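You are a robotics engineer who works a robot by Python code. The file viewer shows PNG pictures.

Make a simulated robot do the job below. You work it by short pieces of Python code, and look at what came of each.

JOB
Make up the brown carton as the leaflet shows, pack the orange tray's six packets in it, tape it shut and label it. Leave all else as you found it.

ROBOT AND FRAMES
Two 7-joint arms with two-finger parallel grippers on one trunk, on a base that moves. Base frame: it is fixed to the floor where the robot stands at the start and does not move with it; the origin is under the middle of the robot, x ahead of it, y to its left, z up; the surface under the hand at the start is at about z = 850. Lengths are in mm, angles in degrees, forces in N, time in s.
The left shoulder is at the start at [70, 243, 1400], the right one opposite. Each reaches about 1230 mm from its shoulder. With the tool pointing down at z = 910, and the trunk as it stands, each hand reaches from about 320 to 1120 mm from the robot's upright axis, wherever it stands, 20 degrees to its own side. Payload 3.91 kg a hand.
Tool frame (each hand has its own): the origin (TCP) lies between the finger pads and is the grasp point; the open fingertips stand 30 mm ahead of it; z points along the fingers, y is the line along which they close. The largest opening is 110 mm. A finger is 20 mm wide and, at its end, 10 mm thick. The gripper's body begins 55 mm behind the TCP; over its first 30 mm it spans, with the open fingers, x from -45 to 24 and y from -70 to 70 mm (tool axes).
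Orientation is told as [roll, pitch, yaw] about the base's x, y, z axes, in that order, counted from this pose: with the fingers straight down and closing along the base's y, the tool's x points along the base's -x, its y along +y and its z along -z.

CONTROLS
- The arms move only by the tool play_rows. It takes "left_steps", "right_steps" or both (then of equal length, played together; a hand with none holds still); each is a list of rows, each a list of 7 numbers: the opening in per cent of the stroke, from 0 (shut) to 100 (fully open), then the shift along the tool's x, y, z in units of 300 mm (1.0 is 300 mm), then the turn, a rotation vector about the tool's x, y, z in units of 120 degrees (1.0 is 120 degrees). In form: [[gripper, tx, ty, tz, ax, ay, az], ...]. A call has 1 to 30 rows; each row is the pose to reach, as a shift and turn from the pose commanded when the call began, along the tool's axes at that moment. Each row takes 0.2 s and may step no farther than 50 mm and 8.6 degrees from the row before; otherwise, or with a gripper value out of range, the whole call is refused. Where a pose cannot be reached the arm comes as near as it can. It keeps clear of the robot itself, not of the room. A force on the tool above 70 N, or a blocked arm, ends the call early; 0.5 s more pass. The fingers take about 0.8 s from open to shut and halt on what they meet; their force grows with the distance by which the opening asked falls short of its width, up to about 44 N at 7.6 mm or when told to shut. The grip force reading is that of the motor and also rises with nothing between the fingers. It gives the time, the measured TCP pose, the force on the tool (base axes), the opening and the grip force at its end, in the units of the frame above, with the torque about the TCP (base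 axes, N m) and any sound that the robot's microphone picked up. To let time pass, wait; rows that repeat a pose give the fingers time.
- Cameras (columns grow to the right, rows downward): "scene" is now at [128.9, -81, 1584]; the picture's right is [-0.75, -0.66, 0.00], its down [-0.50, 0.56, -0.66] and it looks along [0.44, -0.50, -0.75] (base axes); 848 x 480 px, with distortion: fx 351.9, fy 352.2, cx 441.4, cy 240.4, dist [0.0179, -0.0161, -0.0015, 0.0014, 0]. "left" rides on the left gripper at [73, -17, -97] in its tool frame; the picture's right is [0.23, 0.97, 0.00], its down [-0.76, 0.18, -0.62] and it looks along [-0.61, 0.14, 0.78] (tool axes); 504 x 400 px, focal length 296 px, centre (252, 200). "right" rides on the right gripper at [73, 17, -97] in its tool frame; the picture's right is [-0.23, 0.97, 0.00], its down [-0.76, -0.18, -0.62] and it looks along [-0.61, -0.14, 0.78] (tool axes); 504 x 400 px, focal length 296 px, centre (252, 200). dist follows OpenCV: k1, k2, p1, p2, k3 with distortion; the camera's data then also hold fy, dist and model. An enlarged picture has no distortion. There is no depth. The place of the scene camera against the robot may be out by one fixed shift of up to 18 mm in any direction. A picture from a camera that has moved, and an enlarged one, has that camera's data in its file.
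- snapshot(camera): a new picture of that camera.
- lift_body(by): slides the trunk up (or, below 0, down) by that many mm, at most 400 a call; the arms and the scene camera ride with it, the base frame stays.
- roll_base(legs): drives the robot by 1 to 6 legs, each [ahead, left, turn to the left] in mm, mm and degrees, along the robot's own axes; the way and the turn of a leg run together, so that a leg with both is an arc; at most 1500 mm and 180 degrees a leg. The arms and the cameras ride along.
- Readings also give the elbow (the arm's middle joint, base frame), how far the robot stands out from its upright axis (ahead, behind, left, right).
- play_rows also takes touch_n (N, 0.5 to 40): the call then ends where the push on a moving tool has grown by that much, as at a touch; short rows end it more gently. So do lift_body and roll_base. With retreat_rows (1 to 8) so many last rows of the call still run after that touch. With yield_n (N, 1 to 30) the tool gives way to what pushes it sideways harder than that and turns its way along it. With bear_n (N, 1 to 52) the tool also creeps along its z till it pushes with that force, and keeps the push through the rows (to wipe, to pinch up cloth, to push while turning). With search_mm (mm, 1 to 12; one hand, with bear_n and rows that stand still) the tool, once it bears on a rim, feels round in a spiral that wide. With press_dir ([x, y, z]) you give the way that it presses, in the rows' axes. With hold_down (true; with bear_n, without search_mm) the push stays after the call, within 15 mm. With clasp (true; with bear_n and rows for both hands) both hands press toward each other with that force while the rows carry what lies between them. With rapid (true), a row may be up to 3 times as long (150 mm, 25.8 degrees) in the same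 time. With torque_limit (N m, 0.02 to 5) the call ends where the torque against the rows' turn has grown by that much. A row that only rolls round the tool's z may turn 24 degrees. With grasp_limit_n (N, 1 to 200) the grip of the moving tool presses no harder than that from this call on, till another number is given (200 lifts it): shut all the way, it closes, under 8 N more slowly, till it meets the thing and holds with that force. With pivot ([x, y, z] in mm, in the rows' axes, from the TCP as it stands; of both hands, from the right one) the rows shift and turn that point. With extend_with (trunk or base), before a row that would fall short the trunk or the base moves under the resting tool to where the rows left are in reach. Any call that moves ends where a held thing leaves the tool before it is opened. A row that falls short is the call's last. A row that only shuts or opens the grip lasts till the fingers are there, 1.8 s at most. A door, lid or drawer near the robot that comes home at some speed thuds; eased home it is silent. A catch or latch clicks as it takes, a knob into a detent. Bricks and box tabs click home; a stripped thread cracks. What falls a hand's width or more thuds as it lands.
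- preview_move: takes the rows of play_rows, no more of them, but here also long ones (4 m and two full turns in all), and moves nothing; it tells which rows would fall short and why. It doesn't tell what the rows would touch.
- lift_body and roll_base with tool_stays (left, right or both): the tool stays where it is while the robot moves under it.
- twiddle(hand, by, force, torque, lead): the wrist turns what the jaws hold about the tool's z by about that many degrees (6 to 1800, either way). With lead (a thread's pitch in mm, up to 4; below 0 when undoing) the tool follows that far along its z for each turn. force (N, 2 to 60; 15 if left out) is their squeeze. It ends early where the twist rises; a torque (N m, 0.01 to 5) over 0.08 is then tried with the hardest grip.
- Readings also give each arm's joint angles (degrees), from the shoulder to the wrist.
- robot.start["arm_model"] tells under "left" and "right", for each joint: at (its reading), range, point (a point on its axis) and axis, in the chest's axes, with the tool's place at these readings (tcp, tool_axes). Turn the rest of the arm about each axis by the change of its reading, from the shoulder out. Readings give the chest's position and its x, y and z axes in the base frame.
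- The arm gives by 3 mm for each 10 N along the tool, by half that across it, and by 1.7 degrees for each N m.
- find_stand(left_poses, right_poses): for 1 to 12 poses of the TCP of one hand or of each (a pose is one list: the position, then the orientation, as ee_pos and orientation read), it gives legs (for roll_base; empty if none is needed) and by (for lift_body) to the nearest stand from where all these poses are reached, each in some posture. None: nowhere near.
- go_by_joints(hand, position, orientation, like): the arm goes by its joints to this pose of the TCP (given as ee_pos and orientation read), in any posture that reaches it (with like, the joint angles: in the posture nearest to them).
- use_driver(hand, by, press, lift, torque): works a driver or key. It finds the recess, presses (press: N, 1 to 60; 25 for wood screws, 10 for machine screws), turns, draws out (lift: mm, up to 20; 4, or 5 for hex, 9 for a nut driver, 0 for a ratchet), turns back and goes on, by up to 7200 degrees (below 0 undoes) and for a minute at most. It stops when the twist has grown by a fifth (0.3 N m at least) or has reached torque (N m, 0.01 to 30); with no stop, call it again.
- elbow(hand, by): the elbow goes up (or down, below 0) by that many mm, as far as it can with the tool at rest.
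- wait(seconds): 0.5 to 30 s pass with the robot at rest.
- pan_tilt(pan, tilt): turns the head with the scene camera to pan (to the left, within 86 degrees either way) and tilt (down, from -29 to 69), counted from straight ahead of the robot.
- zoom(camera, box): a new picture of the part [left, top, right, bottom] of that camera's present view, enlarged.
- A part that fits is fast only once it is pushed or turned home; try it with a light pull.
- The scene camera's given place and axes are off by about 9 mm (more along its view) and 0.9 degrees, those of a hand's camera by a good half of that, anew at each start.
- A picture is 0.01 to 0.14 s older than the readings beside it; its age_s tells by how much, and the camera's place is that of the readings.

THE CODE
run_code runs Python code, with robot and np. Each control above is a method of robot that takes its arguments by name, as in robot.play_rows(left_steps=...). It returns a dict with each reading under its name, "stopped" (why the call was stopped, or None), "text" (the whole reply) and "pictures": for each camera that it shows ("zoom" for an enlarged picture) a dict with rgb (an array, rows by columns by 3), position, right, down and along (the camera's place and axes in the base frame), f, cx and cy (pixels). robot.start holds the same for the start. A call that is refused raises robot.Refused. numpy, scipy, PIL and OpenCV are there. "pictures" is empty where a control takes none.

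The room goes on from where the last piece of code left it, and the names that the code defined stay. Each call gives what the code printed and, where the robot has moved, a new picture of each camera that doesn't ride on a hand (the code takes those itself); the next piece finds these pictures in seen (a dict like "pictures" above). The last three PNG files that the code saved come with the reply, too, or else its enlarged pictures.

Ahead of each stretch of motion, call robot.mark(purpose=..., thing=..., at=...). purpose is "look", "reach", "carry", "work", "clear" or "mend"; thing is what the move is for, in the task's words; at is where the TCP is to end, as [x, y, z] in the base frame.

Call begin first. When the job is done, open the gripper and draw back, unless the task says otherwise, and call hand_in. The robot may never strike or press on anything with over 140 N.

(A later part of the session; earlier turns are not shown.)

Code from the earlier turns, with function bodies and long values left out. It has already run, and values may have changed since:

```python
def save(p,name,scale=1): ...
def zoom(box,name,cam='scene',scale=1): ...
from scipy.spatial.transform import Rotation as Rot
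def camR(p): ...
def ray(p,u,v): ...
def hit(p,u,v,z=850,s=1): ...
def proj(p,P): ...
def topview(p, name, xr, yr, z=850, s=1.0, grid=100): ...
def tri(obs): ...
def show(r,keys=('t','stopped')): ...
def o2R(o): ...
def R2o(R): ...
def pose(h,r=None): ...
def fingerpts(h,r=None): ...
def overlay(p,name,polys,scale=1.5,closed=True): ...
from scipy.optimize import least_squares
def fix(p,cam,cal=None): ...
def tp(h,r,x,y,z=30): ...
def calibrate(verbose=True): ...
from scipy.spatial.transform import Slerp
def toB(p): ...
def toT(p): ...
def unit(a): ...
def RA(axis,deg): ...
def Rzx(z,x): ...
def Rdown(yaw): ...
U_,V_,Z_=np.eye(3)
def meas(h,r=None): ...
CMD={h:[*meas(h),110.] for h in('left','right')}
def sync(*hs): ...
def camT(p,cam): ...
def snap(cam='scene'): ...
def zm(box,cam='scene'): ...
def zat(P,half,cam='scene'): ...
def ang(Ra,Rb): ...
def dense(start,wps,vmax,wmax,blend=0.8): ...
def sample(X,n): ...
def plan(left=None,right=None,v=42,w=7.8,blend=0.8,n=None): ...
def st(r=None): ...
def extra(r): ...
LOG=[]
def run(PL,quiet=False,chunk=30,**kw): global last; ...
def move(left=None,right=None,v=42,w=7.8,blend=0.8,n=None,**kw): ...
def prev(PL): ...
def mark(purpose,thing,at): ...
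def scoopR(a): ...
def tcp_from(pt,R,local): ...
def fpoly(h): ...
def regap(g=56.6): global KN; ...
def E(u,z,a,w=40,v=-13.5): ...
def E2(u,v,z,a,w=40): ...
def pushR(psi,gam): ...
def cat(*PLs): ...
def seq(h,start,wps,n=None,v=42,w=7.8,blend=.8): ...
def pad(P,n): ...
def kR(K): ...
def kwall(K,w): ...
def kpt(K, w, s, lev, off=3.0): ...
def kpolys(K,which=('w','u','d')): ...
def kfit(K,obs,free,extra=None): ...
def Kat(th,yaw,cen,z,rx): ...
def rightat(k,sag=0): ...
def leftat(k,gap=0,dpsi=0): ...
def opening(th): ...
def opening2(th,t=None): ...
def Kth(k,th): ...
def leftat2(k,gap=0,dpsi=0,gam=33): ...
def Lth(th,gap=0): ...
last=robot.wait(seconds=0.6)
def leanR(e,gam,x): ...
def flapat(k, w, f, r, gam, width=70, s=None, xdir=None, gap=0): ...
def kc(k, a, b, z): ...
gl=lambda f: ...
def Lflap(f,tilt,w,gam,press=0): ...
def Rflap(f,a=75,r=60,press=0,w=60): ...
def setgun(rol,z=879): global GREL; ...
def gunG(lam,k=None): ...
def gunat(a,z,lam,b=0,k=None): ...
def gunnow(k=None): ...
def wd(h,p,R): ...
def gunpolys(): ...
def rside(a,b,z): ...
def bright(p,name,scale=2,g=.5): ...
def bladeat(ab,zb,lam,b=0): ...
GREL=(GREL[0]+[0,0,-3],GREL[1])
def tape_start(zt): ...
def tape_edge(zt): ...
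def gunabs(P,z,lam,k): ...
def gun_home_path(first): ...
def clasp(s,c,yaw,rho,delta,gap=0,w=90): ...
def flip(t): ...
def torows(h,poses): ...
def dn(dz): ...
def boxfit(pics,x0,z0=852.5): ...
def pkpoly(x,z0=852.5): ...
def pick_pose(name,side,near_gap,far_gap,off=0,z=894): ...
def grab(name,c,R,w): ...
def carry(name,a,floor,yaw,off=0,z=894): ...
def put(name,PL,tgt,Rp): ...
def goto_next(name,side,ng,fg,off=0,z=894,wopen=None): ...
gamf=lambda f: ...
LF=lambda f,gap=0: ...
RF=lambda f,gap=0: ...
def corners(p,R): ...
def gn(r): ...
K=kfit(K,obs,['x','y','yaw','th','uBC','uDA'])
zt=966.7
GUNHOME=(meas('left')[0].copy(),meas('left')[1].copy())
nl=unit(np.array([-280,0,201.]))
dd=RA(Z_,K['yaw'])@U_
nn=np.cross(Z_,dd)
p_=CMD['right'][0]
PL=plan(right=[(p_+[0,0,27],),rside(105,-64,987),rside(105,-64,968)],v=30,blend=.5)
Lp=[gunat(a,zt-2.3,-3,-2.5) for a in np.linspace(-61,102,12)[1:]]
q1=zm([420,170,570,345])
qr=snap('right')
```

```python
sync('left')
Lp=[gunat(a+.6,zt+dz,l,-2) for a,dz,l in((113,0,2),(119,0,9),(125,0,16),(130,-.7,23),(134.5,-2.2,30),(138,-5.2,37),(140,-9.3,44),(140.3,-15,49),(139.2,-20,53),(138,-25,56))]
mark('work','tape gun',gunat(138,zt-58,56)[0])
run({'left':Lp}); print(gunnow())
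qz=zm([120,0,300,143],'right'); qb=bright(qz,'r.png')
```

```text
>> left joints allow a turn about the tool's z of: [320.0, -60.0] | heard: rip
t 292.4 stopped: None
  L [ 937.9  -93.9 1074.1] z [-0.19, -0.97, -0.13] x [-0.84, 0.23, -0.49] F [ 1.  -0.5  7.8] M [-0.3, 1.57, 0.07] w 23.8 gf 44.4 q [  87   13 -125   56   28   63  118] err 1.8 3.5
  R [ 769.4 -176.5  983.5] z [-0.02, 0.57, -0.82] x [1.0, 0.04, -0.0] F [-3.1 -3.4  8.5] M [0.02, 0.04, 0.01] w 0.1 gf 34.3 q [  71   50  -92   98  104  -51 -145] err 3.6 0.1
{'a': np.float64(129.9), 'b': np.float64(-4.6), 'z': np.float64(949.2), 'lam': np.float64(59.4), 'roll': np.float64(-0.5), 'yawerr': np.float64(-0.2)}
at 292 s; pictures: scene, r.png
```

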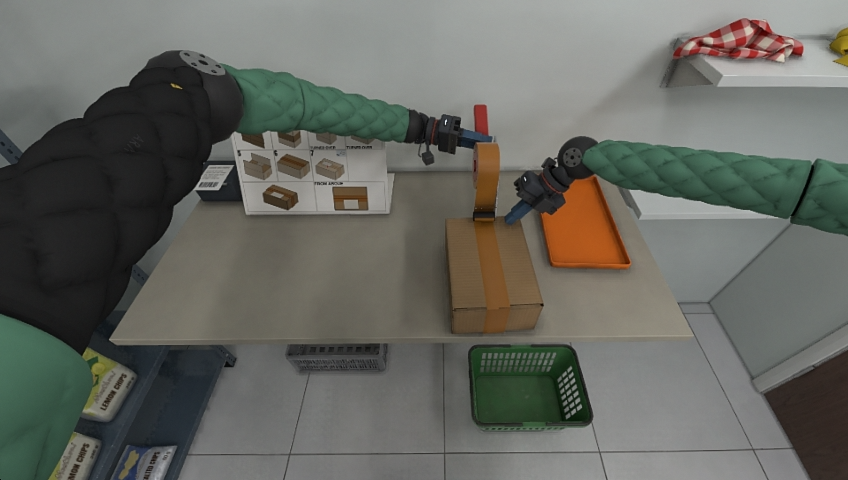

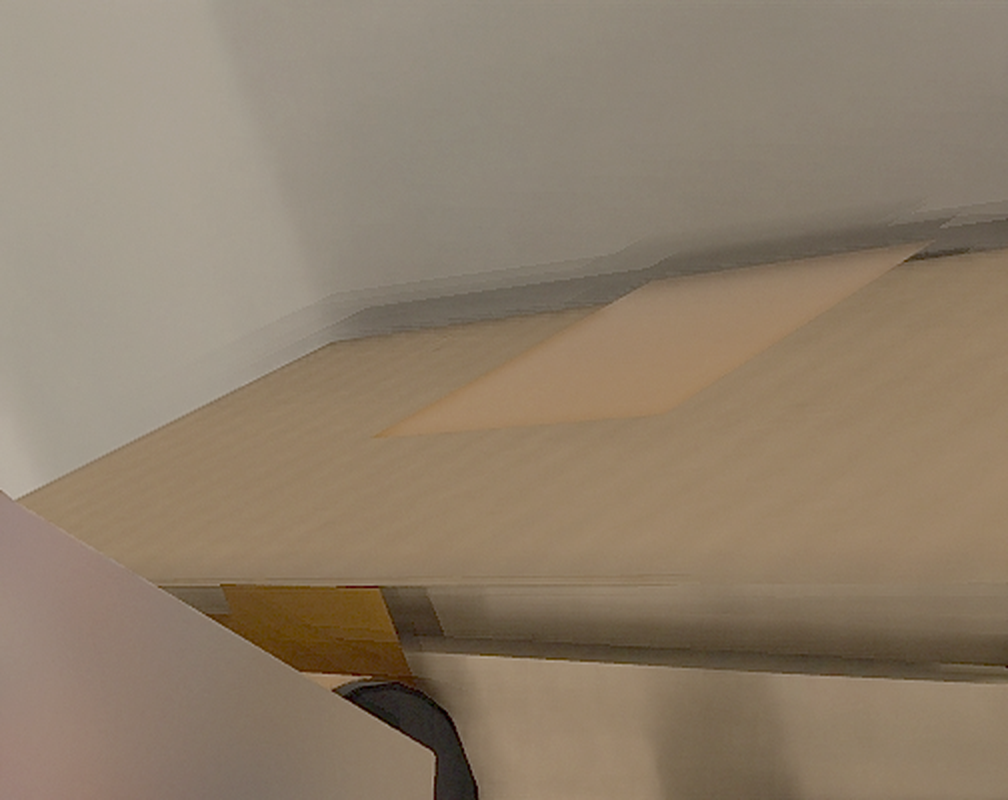

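```python
qr=snap('right'); overlay(qr,'r.png',gunpolys()[:2],2)
qz=zm([110,80,250,191],'right'); bright(qz,'r2.png',2)
q1=zm([455,190,525,245]); overlay(q1,'z1.png',gunpolys()[:2]+gunpolys()[4:])
p,R,_=CMD['left']; print(meas('left')[0]-p)
for i in (40,41,42,49,50,51,52): print(i,LOG[i]['left_grip_width'],LOG[i]['left_moment'],LOG[i]['left_ft_force'])
```

```text
[-1.  -0.9 -1.1]
40 22.0 [-0.03, -0.77, 0.04] [3.7, -0.7, -3.5]
41 21.9 [0.0, -0.69, 0.03] [2.8, 0.1, -4.4]
42 22.0 [-0.03, -1.12, 0.14] [5.1, 0.6, -4.3]
49 22.1 [-0.1, 1.31, 0.07] [18.3, 1.0, 20.7]
50 21.8 [-0.01, -0.64, 0.09] [3.4, 0.0, -4.1]
51 21.9 [0.04, -0.99, 0.13] [4.8, 0.4, -4.5]
52 21.9 [0.0, -0.98, 0.05] [4.9, 0.4, -4.0]
at 292 s; pictures: r.png, r2.png, z1.png
```

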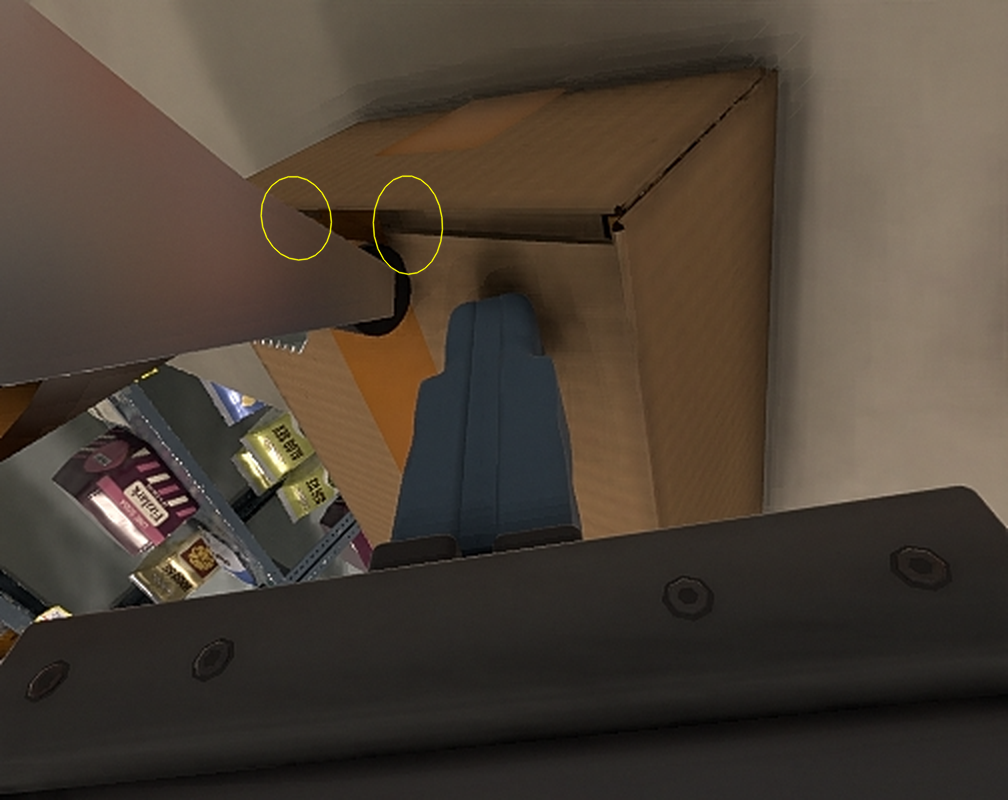

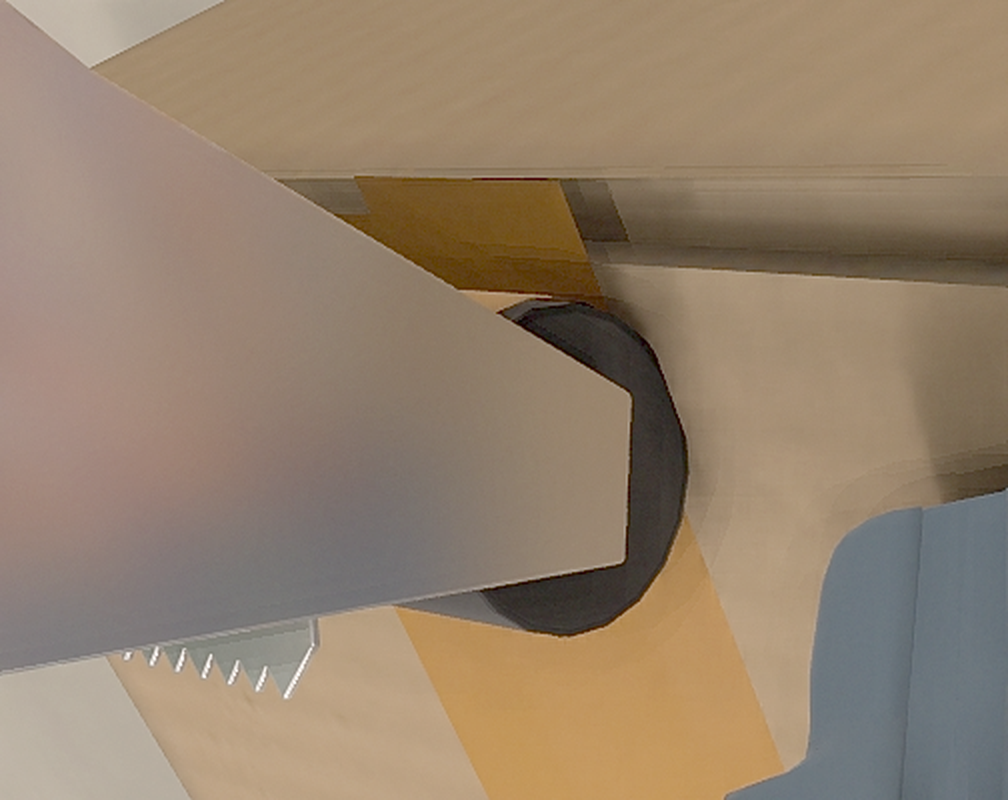

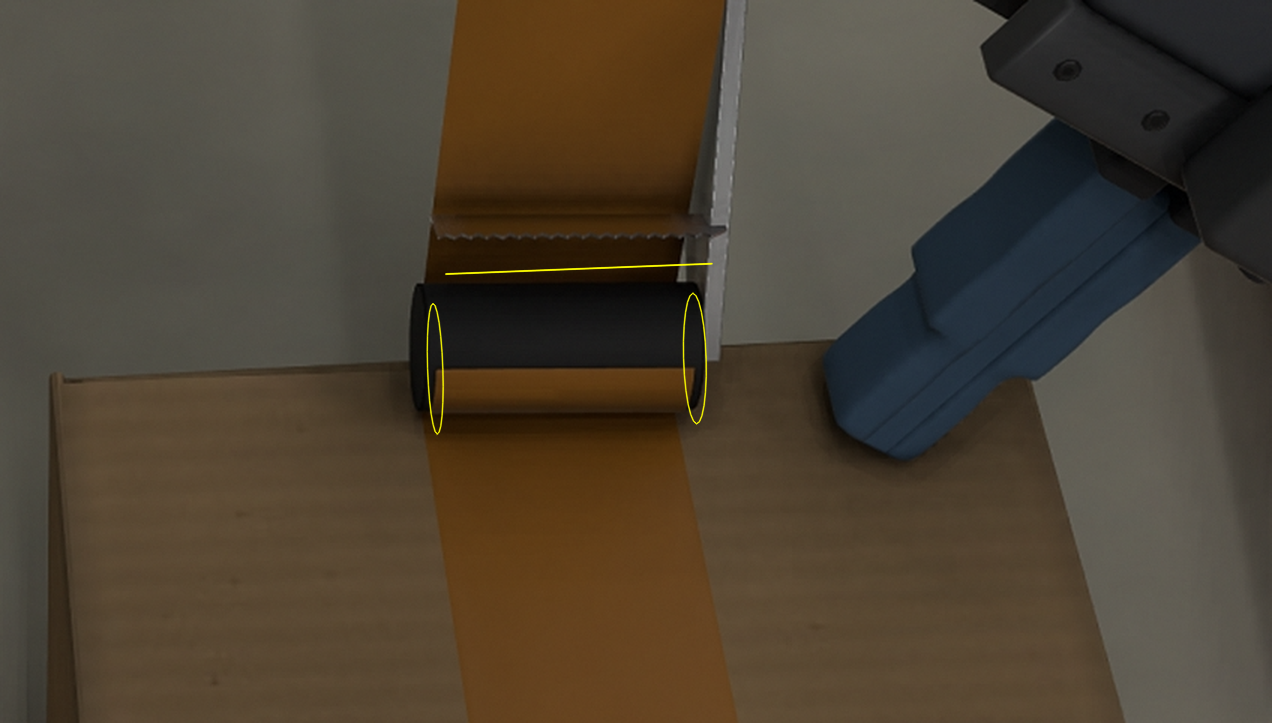

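```python
mark('mend','tape gun',gunat(143.6,zt-7.5,56)[0])
Lp=[gunat(a,zt+dz,56,-2) for a,dz in((139.3,-18.3),(139.8,-11.3),(140.3,-6.5),(142.3,-5),(143.6,-7.5),(143.4,-11))]
run({'left':Lp}); print(gunnow())
qr=snap('right'); overlay(qr,'r.png',gunpolys()[:2],2)
qz=zm([120,40,260,151],'right'); bright(qz,'r2.png',2)
```

```text
>> left joints allow a turn about the tool's z of: [320.0, -60.0] | heard: rip
t 294.0 stopped: None
  L [ 943.   -92.5 1082.2] z [-0.18, -0.97, -0.15] x [-0.8, 0.23, -0.55] F [ 2.4  0.3 -5.6] M [0.09, -0.64, 0.02] w 21.7 gf 41.0 q [  88   13 -125   56   26   62  116] err 7.1 0.7
  R [ 769.5 -176.5  983.3] z [-0.03, 0.57, -0.82] x [1.0, 0.04, -0.01] F [-4.1 -3.6 10.4] M [0.02, 0.12, 0.04] w 0.1 gf 34.0 q [  71   50  -92   98  104  -51 -145] err 3.5 0.4
{'a': np.float64(144.5), 'b': np.float64(-1.9), 'z': np.float64(946.9), 'lam': np.float64(55.3), 'roll': np.float64(-0.0), 'yawerr': np.float64(-0.1)}
at 294 s; pictures: scene, r.png, r2.png
```

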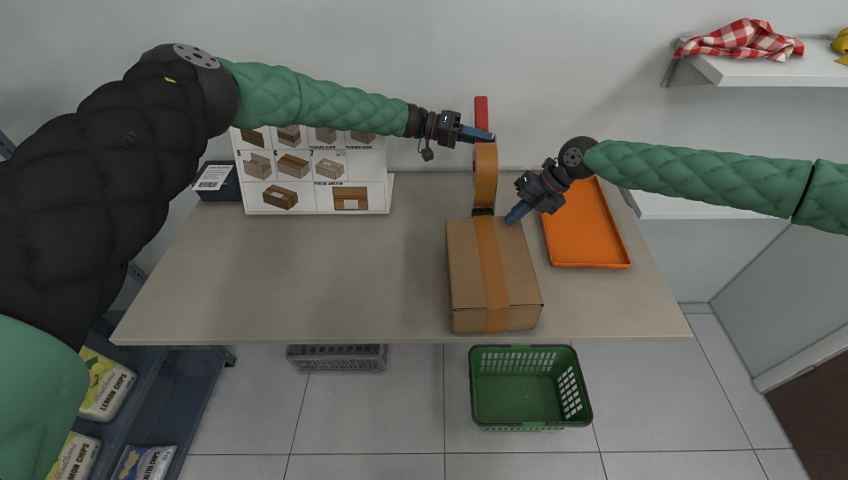

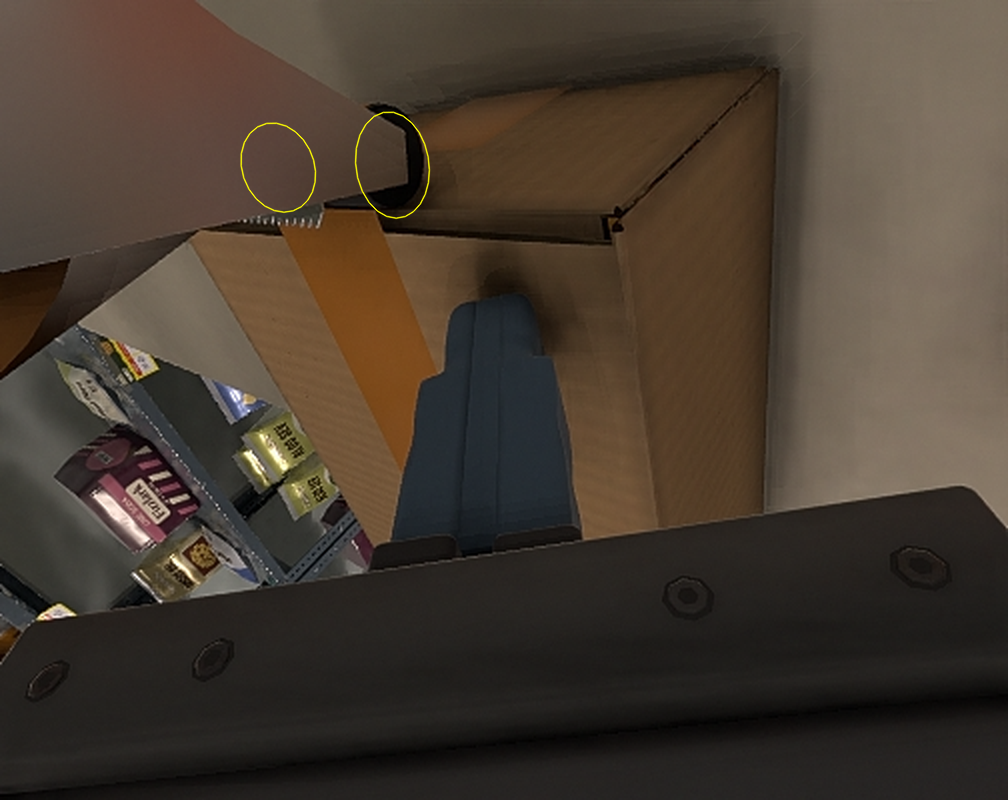

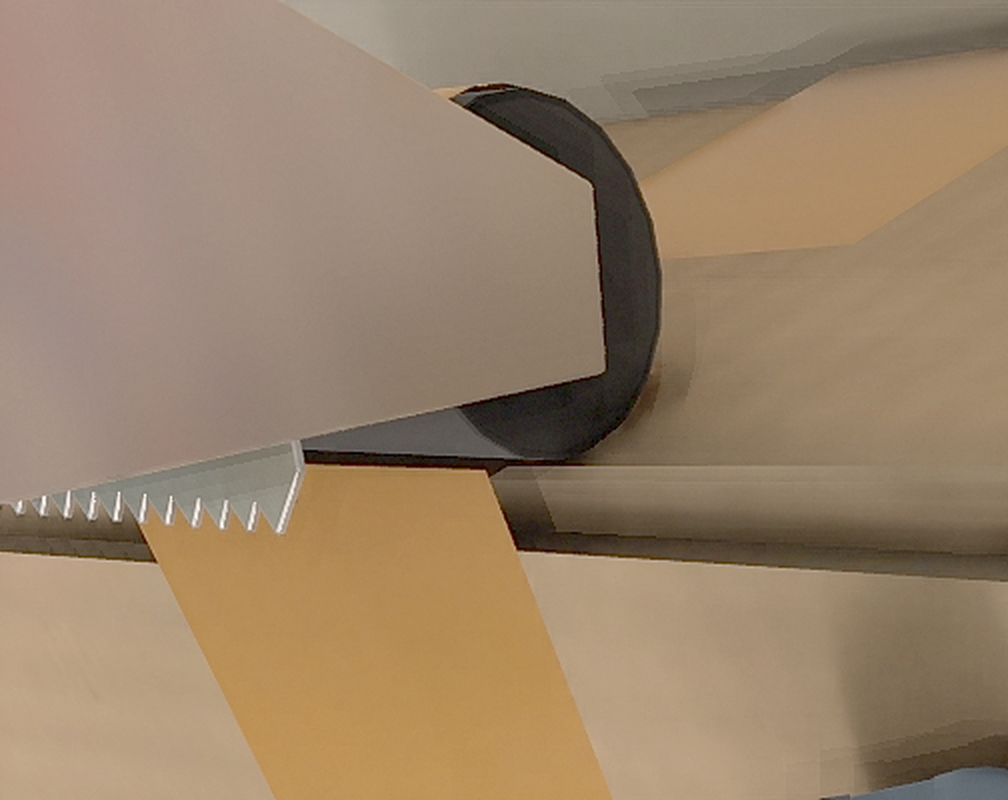

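```python
mark('work','tape gun',gunat(139.5,zt-51,56)[0])
Lp=[gunat(a,zt+dz,56,-2) for a,dz in((141,-11),(139.3,-11),(139,-13.5),(139,-18),(139,-24),(139,-30))]
Rp=[(CMD['right'][0]+[0,0,-2],CMD['right'][1],0)]*len(Lp)
run({'left':Lp,'right':Rp}); print(gunnow())
qz=zm([120,0,300,143],'right'); qb=bright(qz,'r.png')
```

```text
>> left joints allow a turn about the tool's z of: [320.0, -60.0] | right joints allow a turn about the tool's z of: [350.0, -20.0] | heard: rip
t 295.4 stopped: None
  L [ 939.2  -91.8 1066.5] z [-0.18, -0.97, -0.16] x [-0.79, 0.24, -0.56] F [ 6.8  0.5 -5.5] M [0.07, -1.25, 0.14] w 21.7 gf 41.1 q [  87   13 -124   56   25   61  114] err 3.9 1.7
  R [ 770.5 -176.8  982.2] z [-0.02, 0.57, -0.82] x [1.0, 0.04, -0.0] F [-4.3 -2.7 13.6] M [0.06, 0.13, 0.06] w 0.1 gf 34.1 q [  71   50  -92   98  104  -51 -145] err 4.6 0.2
{'a': np.float64(142.9), 'b': np.float64(-0.5), 'z': np.float64(929.0), 'lam': np.float64(54.3), 'roll': np.float64(0.3), 'yawerr': np.float64(-0.2)}
at 295 s; pictures: scene, r.png
```

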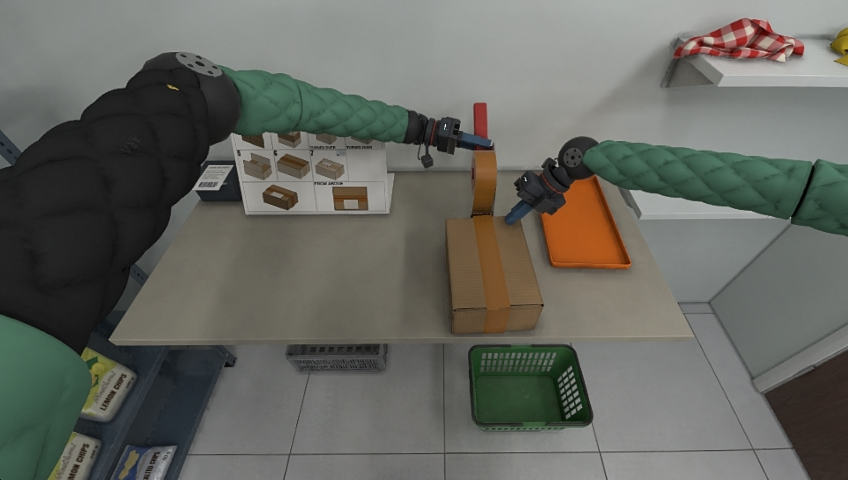

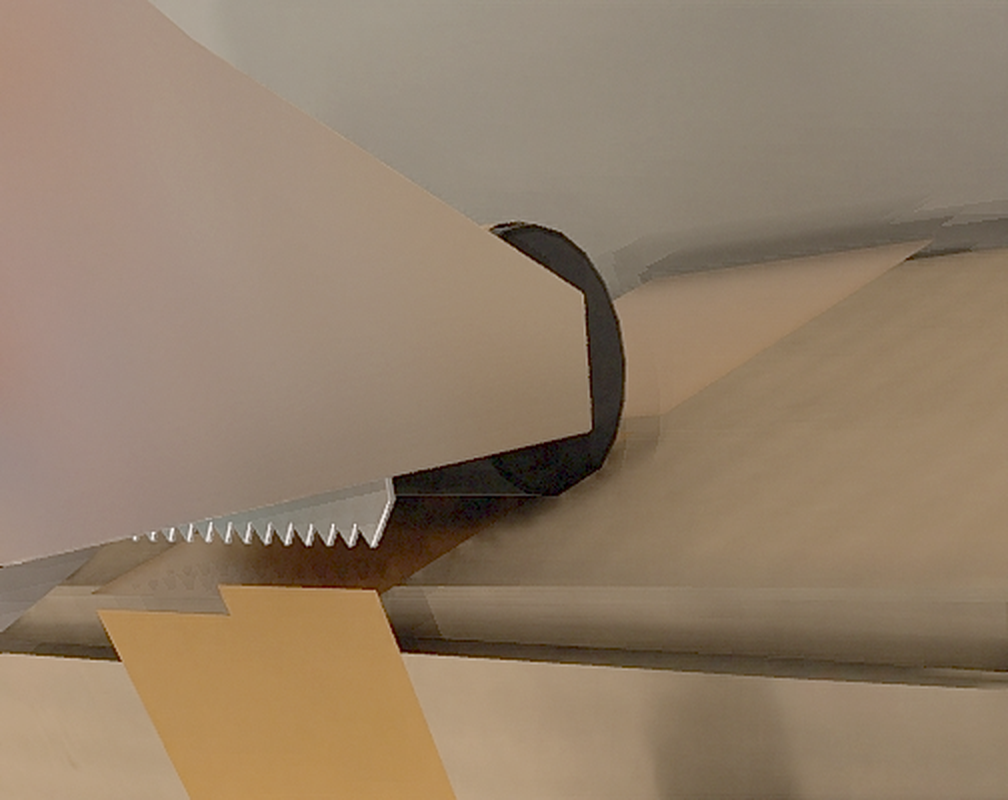

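```python
Lp=[gunat(a,zt+dz,56,-2.5) for a,dz in((139.3,-36),(139.5,-42),(139.5,-48),(139.5,-54))]
run({'left':Lp}); print(gunnow())
qz=zm([120,0,300,143],'right'); qb=bright(qz,'r.png')
```

```text
>> left joints allow a turn about the tool's z of: [320.0, -60.0] | heard: snap, rip
t 296.7 stopped: None
  L [ 939.4  -93.  1041. ] z [-0.18, -0.97, -0.16] x [-0.79, 0.24, -0.56] F [ 7.6  1.2 -3.7] M [0.09, -1.27, 0.09] w 21.7 gf 40.8 q [  84   12 -124   54   25   62  114] err 5.3 1.6
  R [ 770.5 -176.8  982.3] z [-0.02, 0.57, -0.82] x [1.0, 0.04, -0.0] F [-4.6 -3.5 12.8] M [0.04, 0.12, 0.06] w 0.1 gf 34.5 q [  71   50  -92   98  104  -51 -145] err 4.7 0.2
{'a': np.float64(142.9), 'b': np.float64(-1.4), 'z': np.float64(903.7), 'lam': np.float64(54.4), 'roll': np.float64(0.3), 'yawerr': np.float64(-0.1)}
at 297 s; pictures: scene, r.png
```

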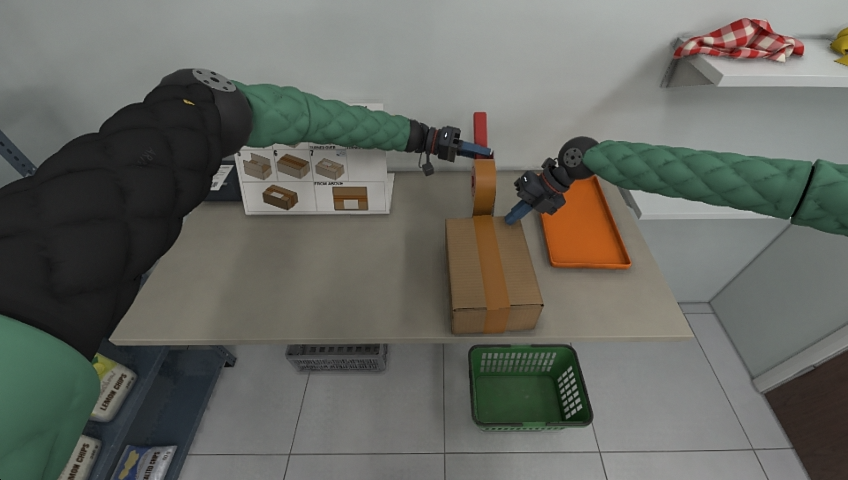

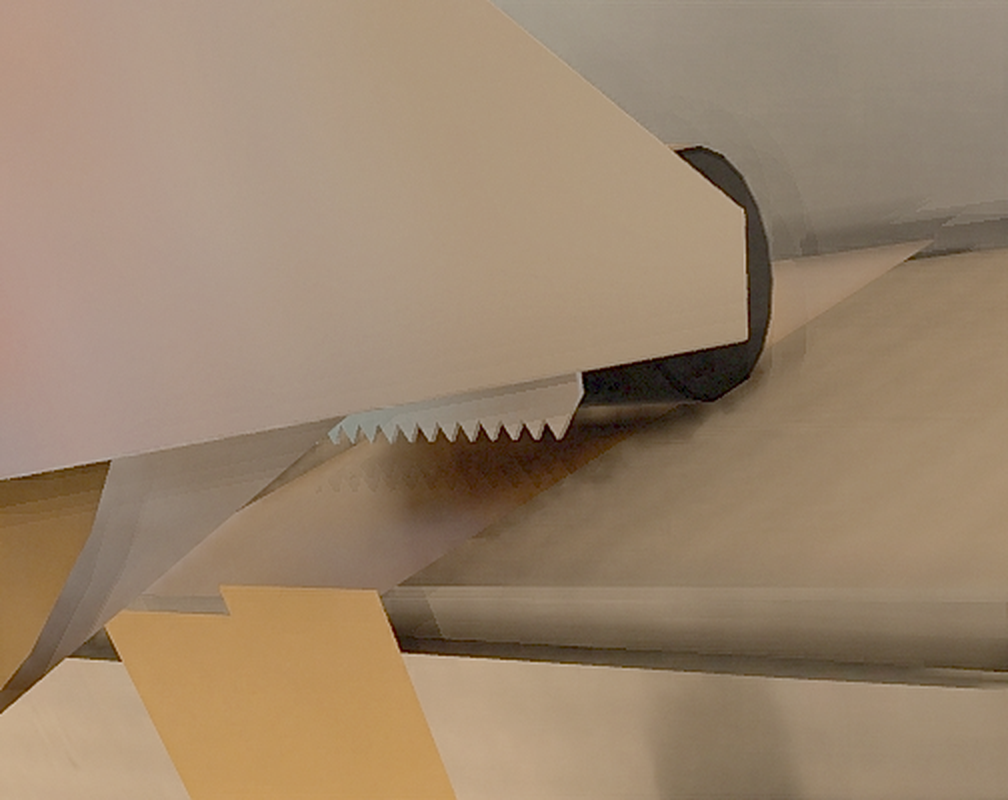

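```python
zc=zt-54.5
r=run({'left':[gunat(141.5,zc,50.5,-2.5),gunat(142.5,zc,45,-2.5),gunat(143.5,zc,39,-2.5),bladeat(131.5,zc+24.5,34,-2.5)]}); print(gunnow())
if 'snap' not in r['text']:
    r=run({'left':[bladeat(130.5,zc+24.5,29,-2.5)]}); print(gunnow())
qz=zm([120,0,300,143],'right'); qb=bright(qz,'r.png')
```

```text
>> left joints allow a turn about the tool's z of: [310.0, -90.0] | heard: snap, rip, snap
t 297.9 stopped: None
  L [ 884.9  -97.  1084.8] z [-0.1, -0.97, -0.22] x [-0.54, 0.24, -0.81] F [ 3.4  0.1 -5.1] M [-0.03, -0.89, 0.18] w 21.7 gf 40.5 q [  89   20 -121   73   21   45   94] err 4.7 1.0
  R [ 770.5 -176.8  982.3] z [-0.02, 0.57, -0.82] x [1.0, 0.04, -0.0] F [-6.3 -2.3 13. ] M [0.09, 0.13, 0.05] w 0.1 gf 33.8 q [  71   50  -92   98  104  -51 -146] err 4.7 0.2
{'a': np.float64(147.9), 'b': np.float64(-4.1), 'z': np.float64(907.1), 'lam': np.float64(33.0), 'roll': np.float64(0.1), 'yawerr': np.float64(-0.3)}
at 298 s; pictures: scene, r.png
```

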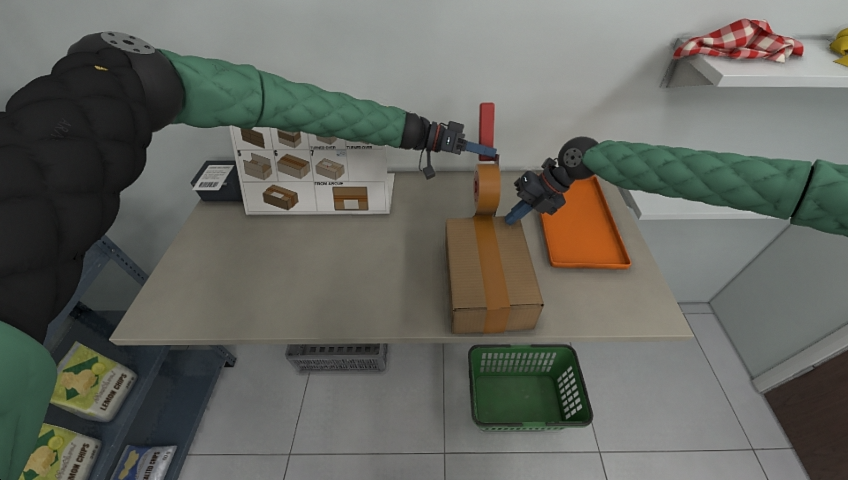

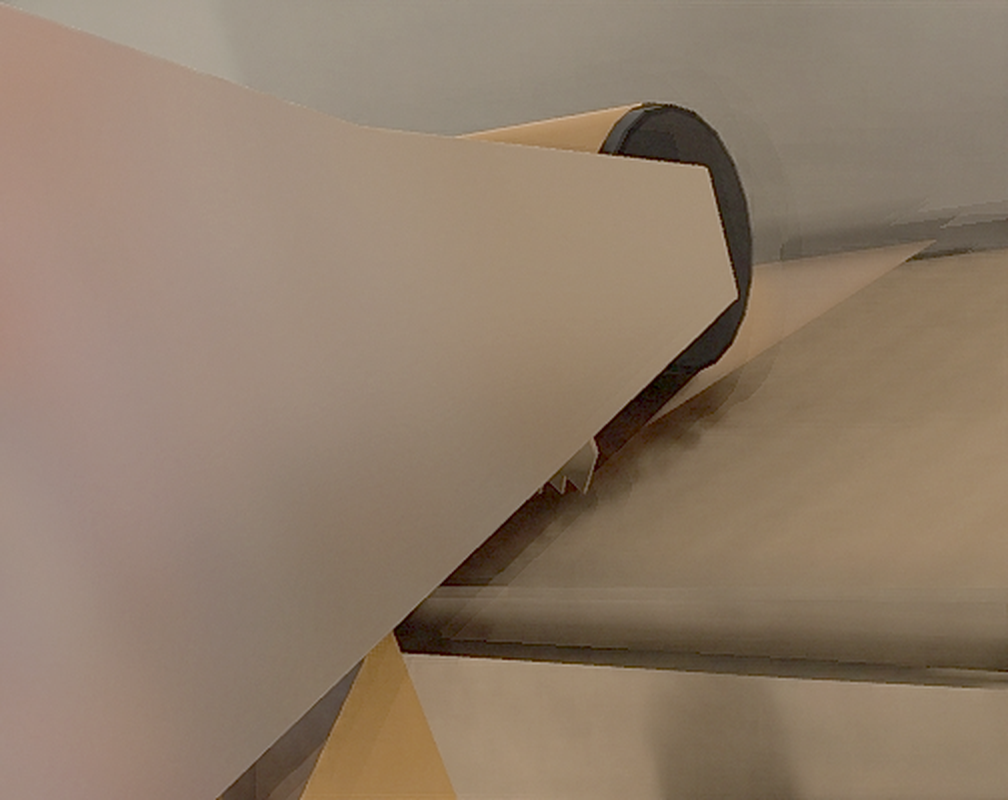

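```python
ph,Rh_=GUNHOME; first=[gunat(172,zc+3,33,-2),gunat(180,zc+62,22,110)]; sl=Slerp([0,1],Rot.from_matrix([first[-1][1],Rh_]))
Lp=seq('left',CMD['left'],first+[(np.array([825,275,1105.]),sl(.45).as_matrix()),(ph+[4,-8,100],sl(.95).as_matrix()),(ph+[0,0,20],Rh_)],blend=.7)
prev({'left':Lp})
for p,R,w in Lp:
    G=R@GREL[1].T; o=p-G@GREL[0]; he=o+G@[292,-32,0]; wr=p-190*R[:,2]
    print(np.round(o),'roll',np.round(o+G@[105,-60,0]),'handle end',np.round(he),round((he-[904,0,850])@nl),'wrist',np.round(wr),round((wr-[904,0,850])@nl))
```

```text
21 rows; left hand would fall short: row 15, 16, 17, 18, 19, 20, 21 (row 15: joint 3, 7 at its end (1 is at the shoulder); short by 17.0 mm and 6.0 degrees; another posture of the arm reaches the last pose; with extend_with the robot looks for a place from which the rows are in reach)
[819. -98. 916.] roll [ 826.  -98. 1037.] handle end [ 952.  -93. 1178.] 153 wrist [ 917.   94. 1136.] 156
[831. -77. 927.] roll [ 833.  -77. 1048.] handle end [ 952.  -73. 1195.] 162 wrist [ 919.  114. 1151.] 164
[833. -45. 944.] roll [ 828.  -45. 1065.] handle end [ 939.  -41. 1218.] 186 wrist [ 908.  146. 1173.] 185
[832. -10. 961.] roll [ 821.  -11. 1081.] handle end [ 924.   -8. 1240.] 211 wrist [ 895.  179. 1195.] 208
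[824.  32. 969.] roll [ 813.   26. 1089.] handle end [ 915.   26. 1248.] 224 wrist [ 881.  213. 1211.] 229
[807.  83. 967.] roll [ 802.   66. 1087.] handle end [ 912.   59. 1240.] 221 wrist [ 867.  247. 1220.] 246
[786. 134. 964.] roll [ 790.  107. 1082.] handle end [ 911.   94. 1227.] 214 wrist [ 853.  280. 1227.] 261
[765. 185. 963.] roll [ 779.  147. 1077.] handle end [ 910.  129. 1212.] 207 wrist [ 841.  310. 1233.] 275
[743. 233. 964.] roll [ 768.  187. 1073.] handle end [ 909.  166. 1198.] 199 wrist [ 831.  339. 1239.] 287
[722. 280. 967.] roll [ 757.  226. 1069.] handle end [ 907.  203. 1182.] 191 wrist [ 822.  366. 1245.] 297
[702. 321. 969.] roll [ 747.  261. 1064.] handle end [ 905.  238. 1164.] 182 wrist [ 815.  389. 1247.] 304
[683. 349. 970.] roll [ 738.  284. 1055.] handle end [ 904.  263. 1143.] 171 wrist [ 810.  399. 1245.] 306
[665. 369. 969.] roll [ 729.  299. 1044.] handle end [ 903.  282. 1118.] 157 wrist [ 808.  402. 1239.] 304
[648. 385. 969.] roll [ 722.  314. 1032.] handle end [ 901.  301. 1093.] 144 wrist [ 808.  403. 1231.] 300
[632. 399. 969.] roll [ 715.  327. 1021.] handle end [ 898.  322. 1068.] 132 wrist [ 809.  404. 1220.] 293
[618. 411. 969.] roll [ 708.  340. 1008.] handle end [ 894.  343. 1043.] 120 wrist [ 812.  405. 1208.] 284
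[605. 420. 969.] roll [703. 353. 996.] handle end [ 890.  365. 1018.] 110 wrist [ 816.  406. 1194.] 272
[595. 427. 965.] roll [698. 364. 979.] handle end [885. 386. 992.] 98 wrist [ 820.  407. 1174.] 257
[590. 430. 943.] roll [695. 370. 950.] handle end [882. 399. 956.] 80 wrist [ 824.  407. 1142.] 236
[587. 430. 915.] roll [693. 373. 918.] handle end [880. 406. 920.] 61 wrist [ 826.  407. 1107.] 214
[586. 430. 900.] roll [693. 374. 901.] handle end [879. 408. 902.] 51 wrist [ 827.  406. 1090.] 203
at 298 s; pictures: scene
```

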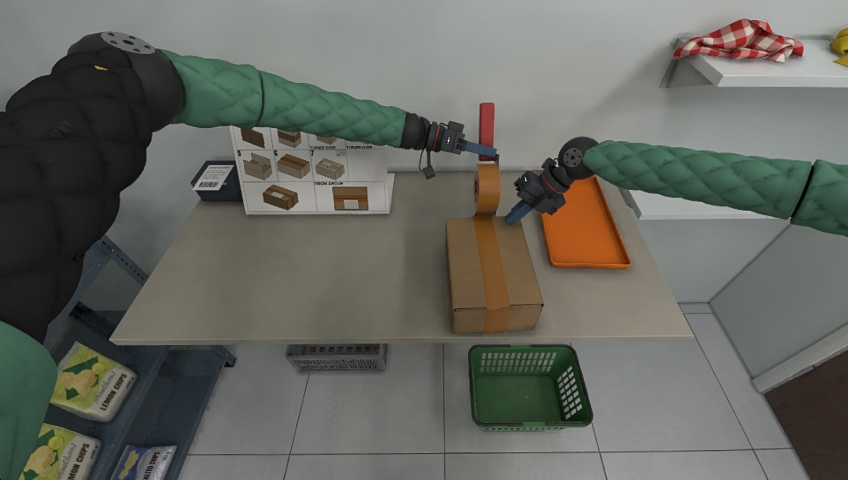

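```python
for i in (48,49,53,54): print(i,LOG[i]['left_joint angles'])
print([(j['range']) for j in robot.start['arm_model']['left']['joints']] if 'joints' in robot.start['arm_model']['left'] else robot.start['arm_model']['left'])
def tryp(wps,blend=.7):
    Lp=seq('left',CMD['left'],wps,blend=blend); r=robot.preview_move(left_steps=torows('left',Lp[:30])); print(len(Lp),r['text'][:170]); return Lp
A=tryp(gun_home_path([gunat(172,zc+3,33,-2),gunat(180,zc+62,22,110)]))
for lam,zz,via in((10,90,(780,260,1130)),(0,100,(740,250,1130)),(0,110,(700,220,1150)),(10,100,(760,200,1180))):
    first=[gunat(172,zc+3,33,-2),gunat(170,zc+zz,lam,90)]; sl=Slerp([0,1],Rot.from_matrix([first[-1][1],Rh_]))
    tryp(first+[(np.array(via,float),sl(.45).as_matrix()),(ph+[4,-8,100],sl(.95).as_matrix()),(ph+[0,0,20],Rh_)])
```

```text
48 [63.5, 38.8, -67.4, 107.6, 110.2, -32.8, -43.6]
49 [65.2, 18.5, -61.3, 55.8, 140.6, -68.8, -23.6]
53 [60.9, 25.7, -60.5, 75.3, 129.9, -56.3, -38.2]
54 [70.8, 51.2, -95.0, 83.8, 88.8, -81.6, 35.2]
{'at': [77.28, 18.6, -85.32, 83.29, 77.67, -88.82, 64.33], 'range': [[-66.0, 170.0], [-23.0, 147.0], [-147.0, 147.0], [2.0, 144.0], [-164.0, 164.0], [-115.0, 115.0], [-172.0, 172.0]], 'point': [[58.5, 161.7, 0.6], [58.5, 248.3, 0.2], [208.8, 299.9, -32.6], [571.6, 385.3, -108.6], [673.6, 257.2, -117.4], [820.9, -48.7, -119.9], [821.8, -49.1, -174.9]], 'axis': [[0.0, -1.0, 0.0042], [0.2121, 0.0041, 0.9772], [-0.9262, -0.318, 0.2024], [-0.186, -0.0814, -0.9792], [-0.4339, 0.9009, 0.0075], [-0.9009, -0.4338, -0.0108], [-0.0155, 0.0072, 0.9999]], 'slides': [False, False, False, False, False, False, False], 'tcp': [823.9, -50.0, -309.9], 'tool_axes': [[-0.9999, -0.0007, -0.0154], [-0.0006, 1.0, -0.0072], [0.0155, -0.0072, -0.9999]]}
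21 left hand would fall short: row 15, 16, 17, 18, 19, 20, 21 (row 15: joint 3, 7 at its end (1 is at the shoulder); short by 32.0 mm and 8.0 degrees; another posture of the
22 left hand would fall short: row 15, 16, 17, 18, 19, 20, 21, 22 (row 15: joint 3, 7 at its end (1 is at the shoulder); short by 8.0 mm and 3.0 degrees; another posture of 
23 left hand would fall short: row 15, 16, 17, 18, 19, 20, 21, 22, 23 (row 15: joint 3, 7 at its end (1 is at the shoulder); short by 5.0 mm and 2.0 degrees; another posture
24 left hand would fall short: row 15, 16, 17, 18, 19, 20, 21, 22, 23, 24 (row 15: joint 3, 7 at its end (1 is at the shoulder); short by 10.0 mm and 3.0 degrees; another po
22 left hand would fall short: row 15, 16, 17, 18, 19, 20, 21, 22 (row 15: joint 3, 7 at its end (1 is at the shoulder); short by 38.0 mm and 8.0 degrees; another posture of
at 298 s; pictures: scene
```

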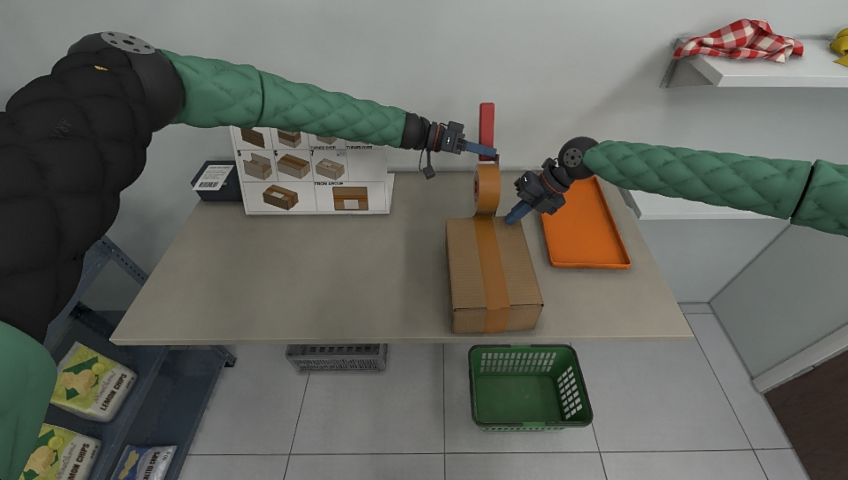

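```python
AM=robot.start['arm_model']
def fk(h,q,r=None):
    r=r or last; m=AM[h]; P=np.array(m['point'],float); A=np.array(m['axis'],float); t=np.array(m['tcp'],float); Rt=np.array(m['tool_axes'],float).T
    for i in range(7):
        Ri=RA(A[i],q[i]-m['at'][i]); o=P[i].copy()
        P[i+1:]=(P[i+1:]-o)@Ri.T+o; A[i+1:]=A[i+1:]@Ri.T; t=Ri@(t-o)+o; Rt=Ri@Rt
    C=np.array(r['chest axes'],float).T; c=np.array(r['chest position'],float)
    f=lambda x: toT(c+C@x)
    Rw=np.array([toT(c+C@Rt[:,k])-toT(c) for k in range(3)]).T
    return f(t),Rw,np.array([f(x) for x in P])
q0=np.array(last['left_joint angles']); p,R,P=fk('left',q0); print(p-meas('left')[0],ang(R,meas('left')[1]),P[3],P[5])
def ik(h,p,R,q,wq=.02):
    f=lambda x:(lambda a:np.r_[a[0]-p,np.degrees(Rot.from_matrix(a[1]@R.T).as_rotvec())*3,(x-q)*wq])(fk(h,x))
    return least_squares(f,q).x
pa,Ra_,_=gunat(178,zc+75,22,90); qa=ik('left',pa,Ra_,q0); qb_=ik('left',ph+[4,-4,110],Rh_,np.array([75,50,-97,83,91,-82,35.])); print(np.round(qa),np.round(qb_))
for t in np.linspace(0,1,11):
    p,R,P=fk('left',qa+(qb_-qa)*t); G=R@GREL[1].T; o=p-G@GREL[0]; he=o+G@[292,-32,0]; ro=o+G@[105,-60,0]
    print(round(t,1),'tcp',np.round(p),'roller',np.round(o),'roll',np.round(ro),round((ro-[904,0,850])@nl),'hend',np.round(he),round((he-[904,0,850])@nl),'wrist',np.round(P[5]),round((P[5]-[904,0,850])@nl))
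```

```text
[-9.5  4.1  8.9] 0.6004263466641959 [ 590.   404.8 1379.5] [ 894.9   91.4 1135.8]
[  97.   30. -121.   81.   17.   45.   89.] [ 78.  52. -96.  87.  92. -86.  36.]
0.0 tcp [ 874.   -3. 1176.] roller [833. -10. 987.] roll [ 817.  -10. 1107.] 221 hend [ 913.   -7. 1270.] 238 wrist [ 886.  180. 1223.] 232
0.1 tcp [ 921.   18. 1173.] roller [889.  -1. 983.] roll [ 869.   -5. 1102.] 175 hend [ 956.   26. 1267.] 201 wrist [ 883.  199. 1216.] 230
0.2 tcp [ 961.   53. 1161.] roller [933.  32. 971.] roll [ 916.   21. 1090.] 130 hend [ 994.   67. 1256.] 164 wrist [ 879.  218. 1210.] 230
0.3 tcp [ 989.  100. 1140.] roller [956.  84. 950.] roll [ 949.   62. 1069.] 91 hend [1023.  116. 1234.] 127 wrist [ 875.  238. 1204.] 230
0.4 tcp [1003.  153. 1112.] roller [954. 146. 925.] roll [ 964.  114. 1041.] 63 hend [1042.  168. 1204.] 94 wrist [ 871.  259. 1199.] 230
0.5 tcp [ 999.  208. 1080.] roller [926. 210. 901.] roll [ 957.  169. 1010.] 51 hend [1049.  220. 1167.] 68 wrist [ 866.  281. 1194.] 232
0.6 tcp [ 978.  259. 1047.] roller [873. 268. 885.] roll [928. 222. 982.] 57 hend [1041.  270. 1126.] 50 wrist [ 860.  304. 1190.] 234
0.7 tcp [ 942.  305. 1019.] roller [805. 318. 883.] roll [882. 269. 962.] 83 hend [1019.  315. 1084.] 43 wrist [ 854.  328. 1186.] 237
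0.8 tcp [894. 344. 999.] roller [728. 359. 900.] roll [823. 308. 955.] 127 hend [ 984.  353. 1045.] 49 wrist [ 847.  352. 1183.] 241
0.9 tcp [839. 375. 991.] roller [654. 393. 936.] roll [759. 341. 964.] 184 hend [ 937.  382. 1013.] 68 wrist [ 839.  377. 1181.] 246
1.0 tcp [782. 400. 996.] roller [590. 426. 990.] roll [697. 370. 991.] 251 hend [883. 404. 992.] 100 wrist [ 831.  402. 1180.] 252
at 298 s; pictures: none, as the robot has not moved
```

```python
def sweep(qa,qb,show=False):
    m=1e9; zmin=1e9; L=0; pp=None
    for t in np.linspace(0,1,13):
        p,R,P=fk('left',qa+(qb-qa)*t); G=R@GREL[1].T; o=p-G@GREL[0]; he=o+G@[292,-32,0]; ro=o+G@[105,-60,0]
        c=min((he-[904,0,850])@nl-20,(ro-[904,0,850])@nl-60,(o-[904,0,850])@nl-30,1105-he[0]-20); m=min(m,c); zmin=min(zmin,o[2]-28,ro[2]-60)
        if pp is not None: L+=np.linalg.norm(p-pp)
        pp=p
        if show: print(round(t,1),'tcp',np.round(p),'roller',np.round(o),'roll',np.round(ro),'hend',np.round(he),round(c))
    return round(m),round(zmin),round(L)
qh=np.array([75,50,-97,83,91,-82,35.])
for A_ in((130,1030,10,60),(80,1040,0,60),(40,1040,0,80)):
    pa,Ra_,_=gunat(A_[0],A_[1],A_[2],A_[3]); qa=ik('left',pa,Ra_,q0)
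    for d in((0,0,130),(-40,-30,160),(-80,-60,180)):
        qb_=ik('left',ph+d,Rh_,qh); print(A_,np.round(pa),np.round(qa),d,np.round(qb_),sweep(qa,qb_))
```

```text
(130, 1030, 10, 60) [ 788.  -37. 1224.] [  99.   35. -117.   98.   14.   29.   81.] (0, 0, 130) [ 79.  53. -96.  88.  93. -87.  37.] (36, 892, 633)
(130, 1030, 10, 60) [ 788.  -37. 1224.] [  99.   35. -117.   98.   14.   29.   81.] (-40, -30, 160) [ 80.  56. -96.  97.  93. -88.  43.] (66, 910, 592)
(130, 1030, 10, 60) [ 788.  -37. 1224.] [  99.   35. -117.   98.   14.   29.   81.] (-80, -60, 180) [ 81.  57. -95. 104.  93. -89.  48.] (92, 923, 558)
(80, 1040, 0, 60) [ 704.  -40. 1231.] [  98.   41. -113.  112.    8.   17.   75.] (0, 0, 130) [ 79.  53. -96.  88.  93. -87.  37.] (75, 900, 633)
(80, 1040, 0, 60) [ 704.  -40. 1231.] [  98.   41. -113.  112.    8.   17.   75.] (-40, -30, 160) [ 80.  56. -96.  97.  93. -88.  43.] (105, 917, 588)
(80, 1040, 0, 60) [ 704.  -40. 1231.] [  98.   41. -113.  112.    8.   17.   75.] (-80, -60, 180) [ 81.  57. -95. 104.  93. -89.  48.] (132, 930, 549)
(40, 1040, 0, 80) [ 663.  -21. 1231.] [  98.   44. -114.  118.    7.   15.   75.] (0, 0, 130) [ 79.  53. -96.  88.  93. -87.  37.] (84, 901, 622)
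(40, 1040, 0, 80) [ 663.  -21. 1231.] [  98.   44. -114.  118.    7.   15.   75.] (-40, -30, 160) [ 80.  56. -96.  97.  93. -88.  43.] (126, 919, 574)
(40, 1040, 0, 80) [ 663.  -21. 1231.] [  98.   44. -114.  118.    7.   15.   75.] (-80, -60, 180) [ 81.  57. -95. 104.  93. -89.  48.] (154, 931, 533)
at 298 s; pictures: none, as the robot has not moved
```

```python
Ap=gunat(100,1045,3,60); qa=ik('left',Ap[0],Ap[1],q0); Bp=ph+[-40,-30,160]; qB=ik('left',Bp,Rh_,qh); print(sweep(qa,qB,True))
Lp=seq('left',CMD['left'],[gunat(168,zc+4,33,-2),gunat(168,1010,18,20),Ap],blend=.7); prev({'left':Lp})
for p,R,w in Lp:
    G=R@GREL[1].T; o=p-G@GREL[0]; c0=kc(K,0,0,0); print(np.round((o-c0)@np.c_[dd,nn,Z_]),np.round((o+G@[105,-60,0]-c0)@np.c_[dd,nn,Z_]))
```

```text
0.0 tcp [ 734.  -39. 1237.] roller [ 757.  -42. 1045.] roll [ 703.  -44. 1153.] hend [ 740.  -43. 1338.] 203
0.1 tcp [ 779.  -20. 1235.] roller [ 797.  -21. 1042.] roll [ 747.  -33. 1151.] hend [ 788.  -22. 1336.] 169
0.2 tcp [ 819.    9. 1226.] roller [ 828.   13. 1032.] roll [ 787.  -10. 1143.] hend [ 833.    7. 1326.] 138
0.2 tcp [ 853.   44. 1210.] roller [ 848.   56. 1017.] roll [ 819.   22. 1129.] hend [ 873.   43. 1309.] 113
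0.3 tcp [ 877.   85. 1190.] roller [854. 104. 998.] roll [ 841.   61. 1110.] hend [ 906.   82. 1287.] 97
0.4 tcp [ 891.  128. 1165.] roller [844. 155. 979.] roll [ 850.  103. 1088.] hend [ 930.  125. 1258.] 93
0.5 tcp [ 894.  173. 1138.] roller [821. 204. 961.] roll [ 847.  147. 1065.] hend [ 945.  169. 1225.] 103
0.6 tcp [ 886.  216. 1111.] roller [784. 249. 950.] roll [ 832.  189. 1044.] hend [ 950.  213. 1190.] 111
0.7 tcp [ 868.  256. 1087.] roller [739. 288. 946.] roll [ 806.  228. 1027.] hend [ 944.  254. 1154.] 122
0.8 tcp [ 842.  292. 1067.] roller [688. 322. 953.] roll [ 773.  263. 1017.] hend [ 929.  292. 1119.] 117
0.8 tcp [ 810.  323. 1053.] roller [637. 351. 972.] roll [ 733.  294. 1015.] hend [ 905.  326. 1088.] 118
0.9 tcp [ 775.  351. 1046.] roller [ 588.  376. 1001.] roll [ 692.  320. 1023.] hend [ 874.  354. 1062.] 128
1.0 tcp [ 738.  374. 1046.] roller [ 546.  400. 1040.] roll [ 653.  344. 1041.] hend [ 839.  378. 1042.] 145
(93, 918, 592)
8 rows; every row is in reach
[158.  -1. 920.] [ 164.   -1. 1040.]
[166.   4. 941.] [ 164.    4. 1062.]
[167.  12. 972.] [ 155.   12. 1092.]
[ 163.   20. 1001.] [ 140.   20. 1119.]
[ 148.   31. 1018.] [ 115.   31. 1134.]
[ 127.   44. 1029.] [  84.   44. 1142.]
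[ 108.   55. 1039.] [  58.   55. 1149.]
[  99.   60. 1045.] [  44.   60. 1153.]
at 298 s; pictures: scene
```

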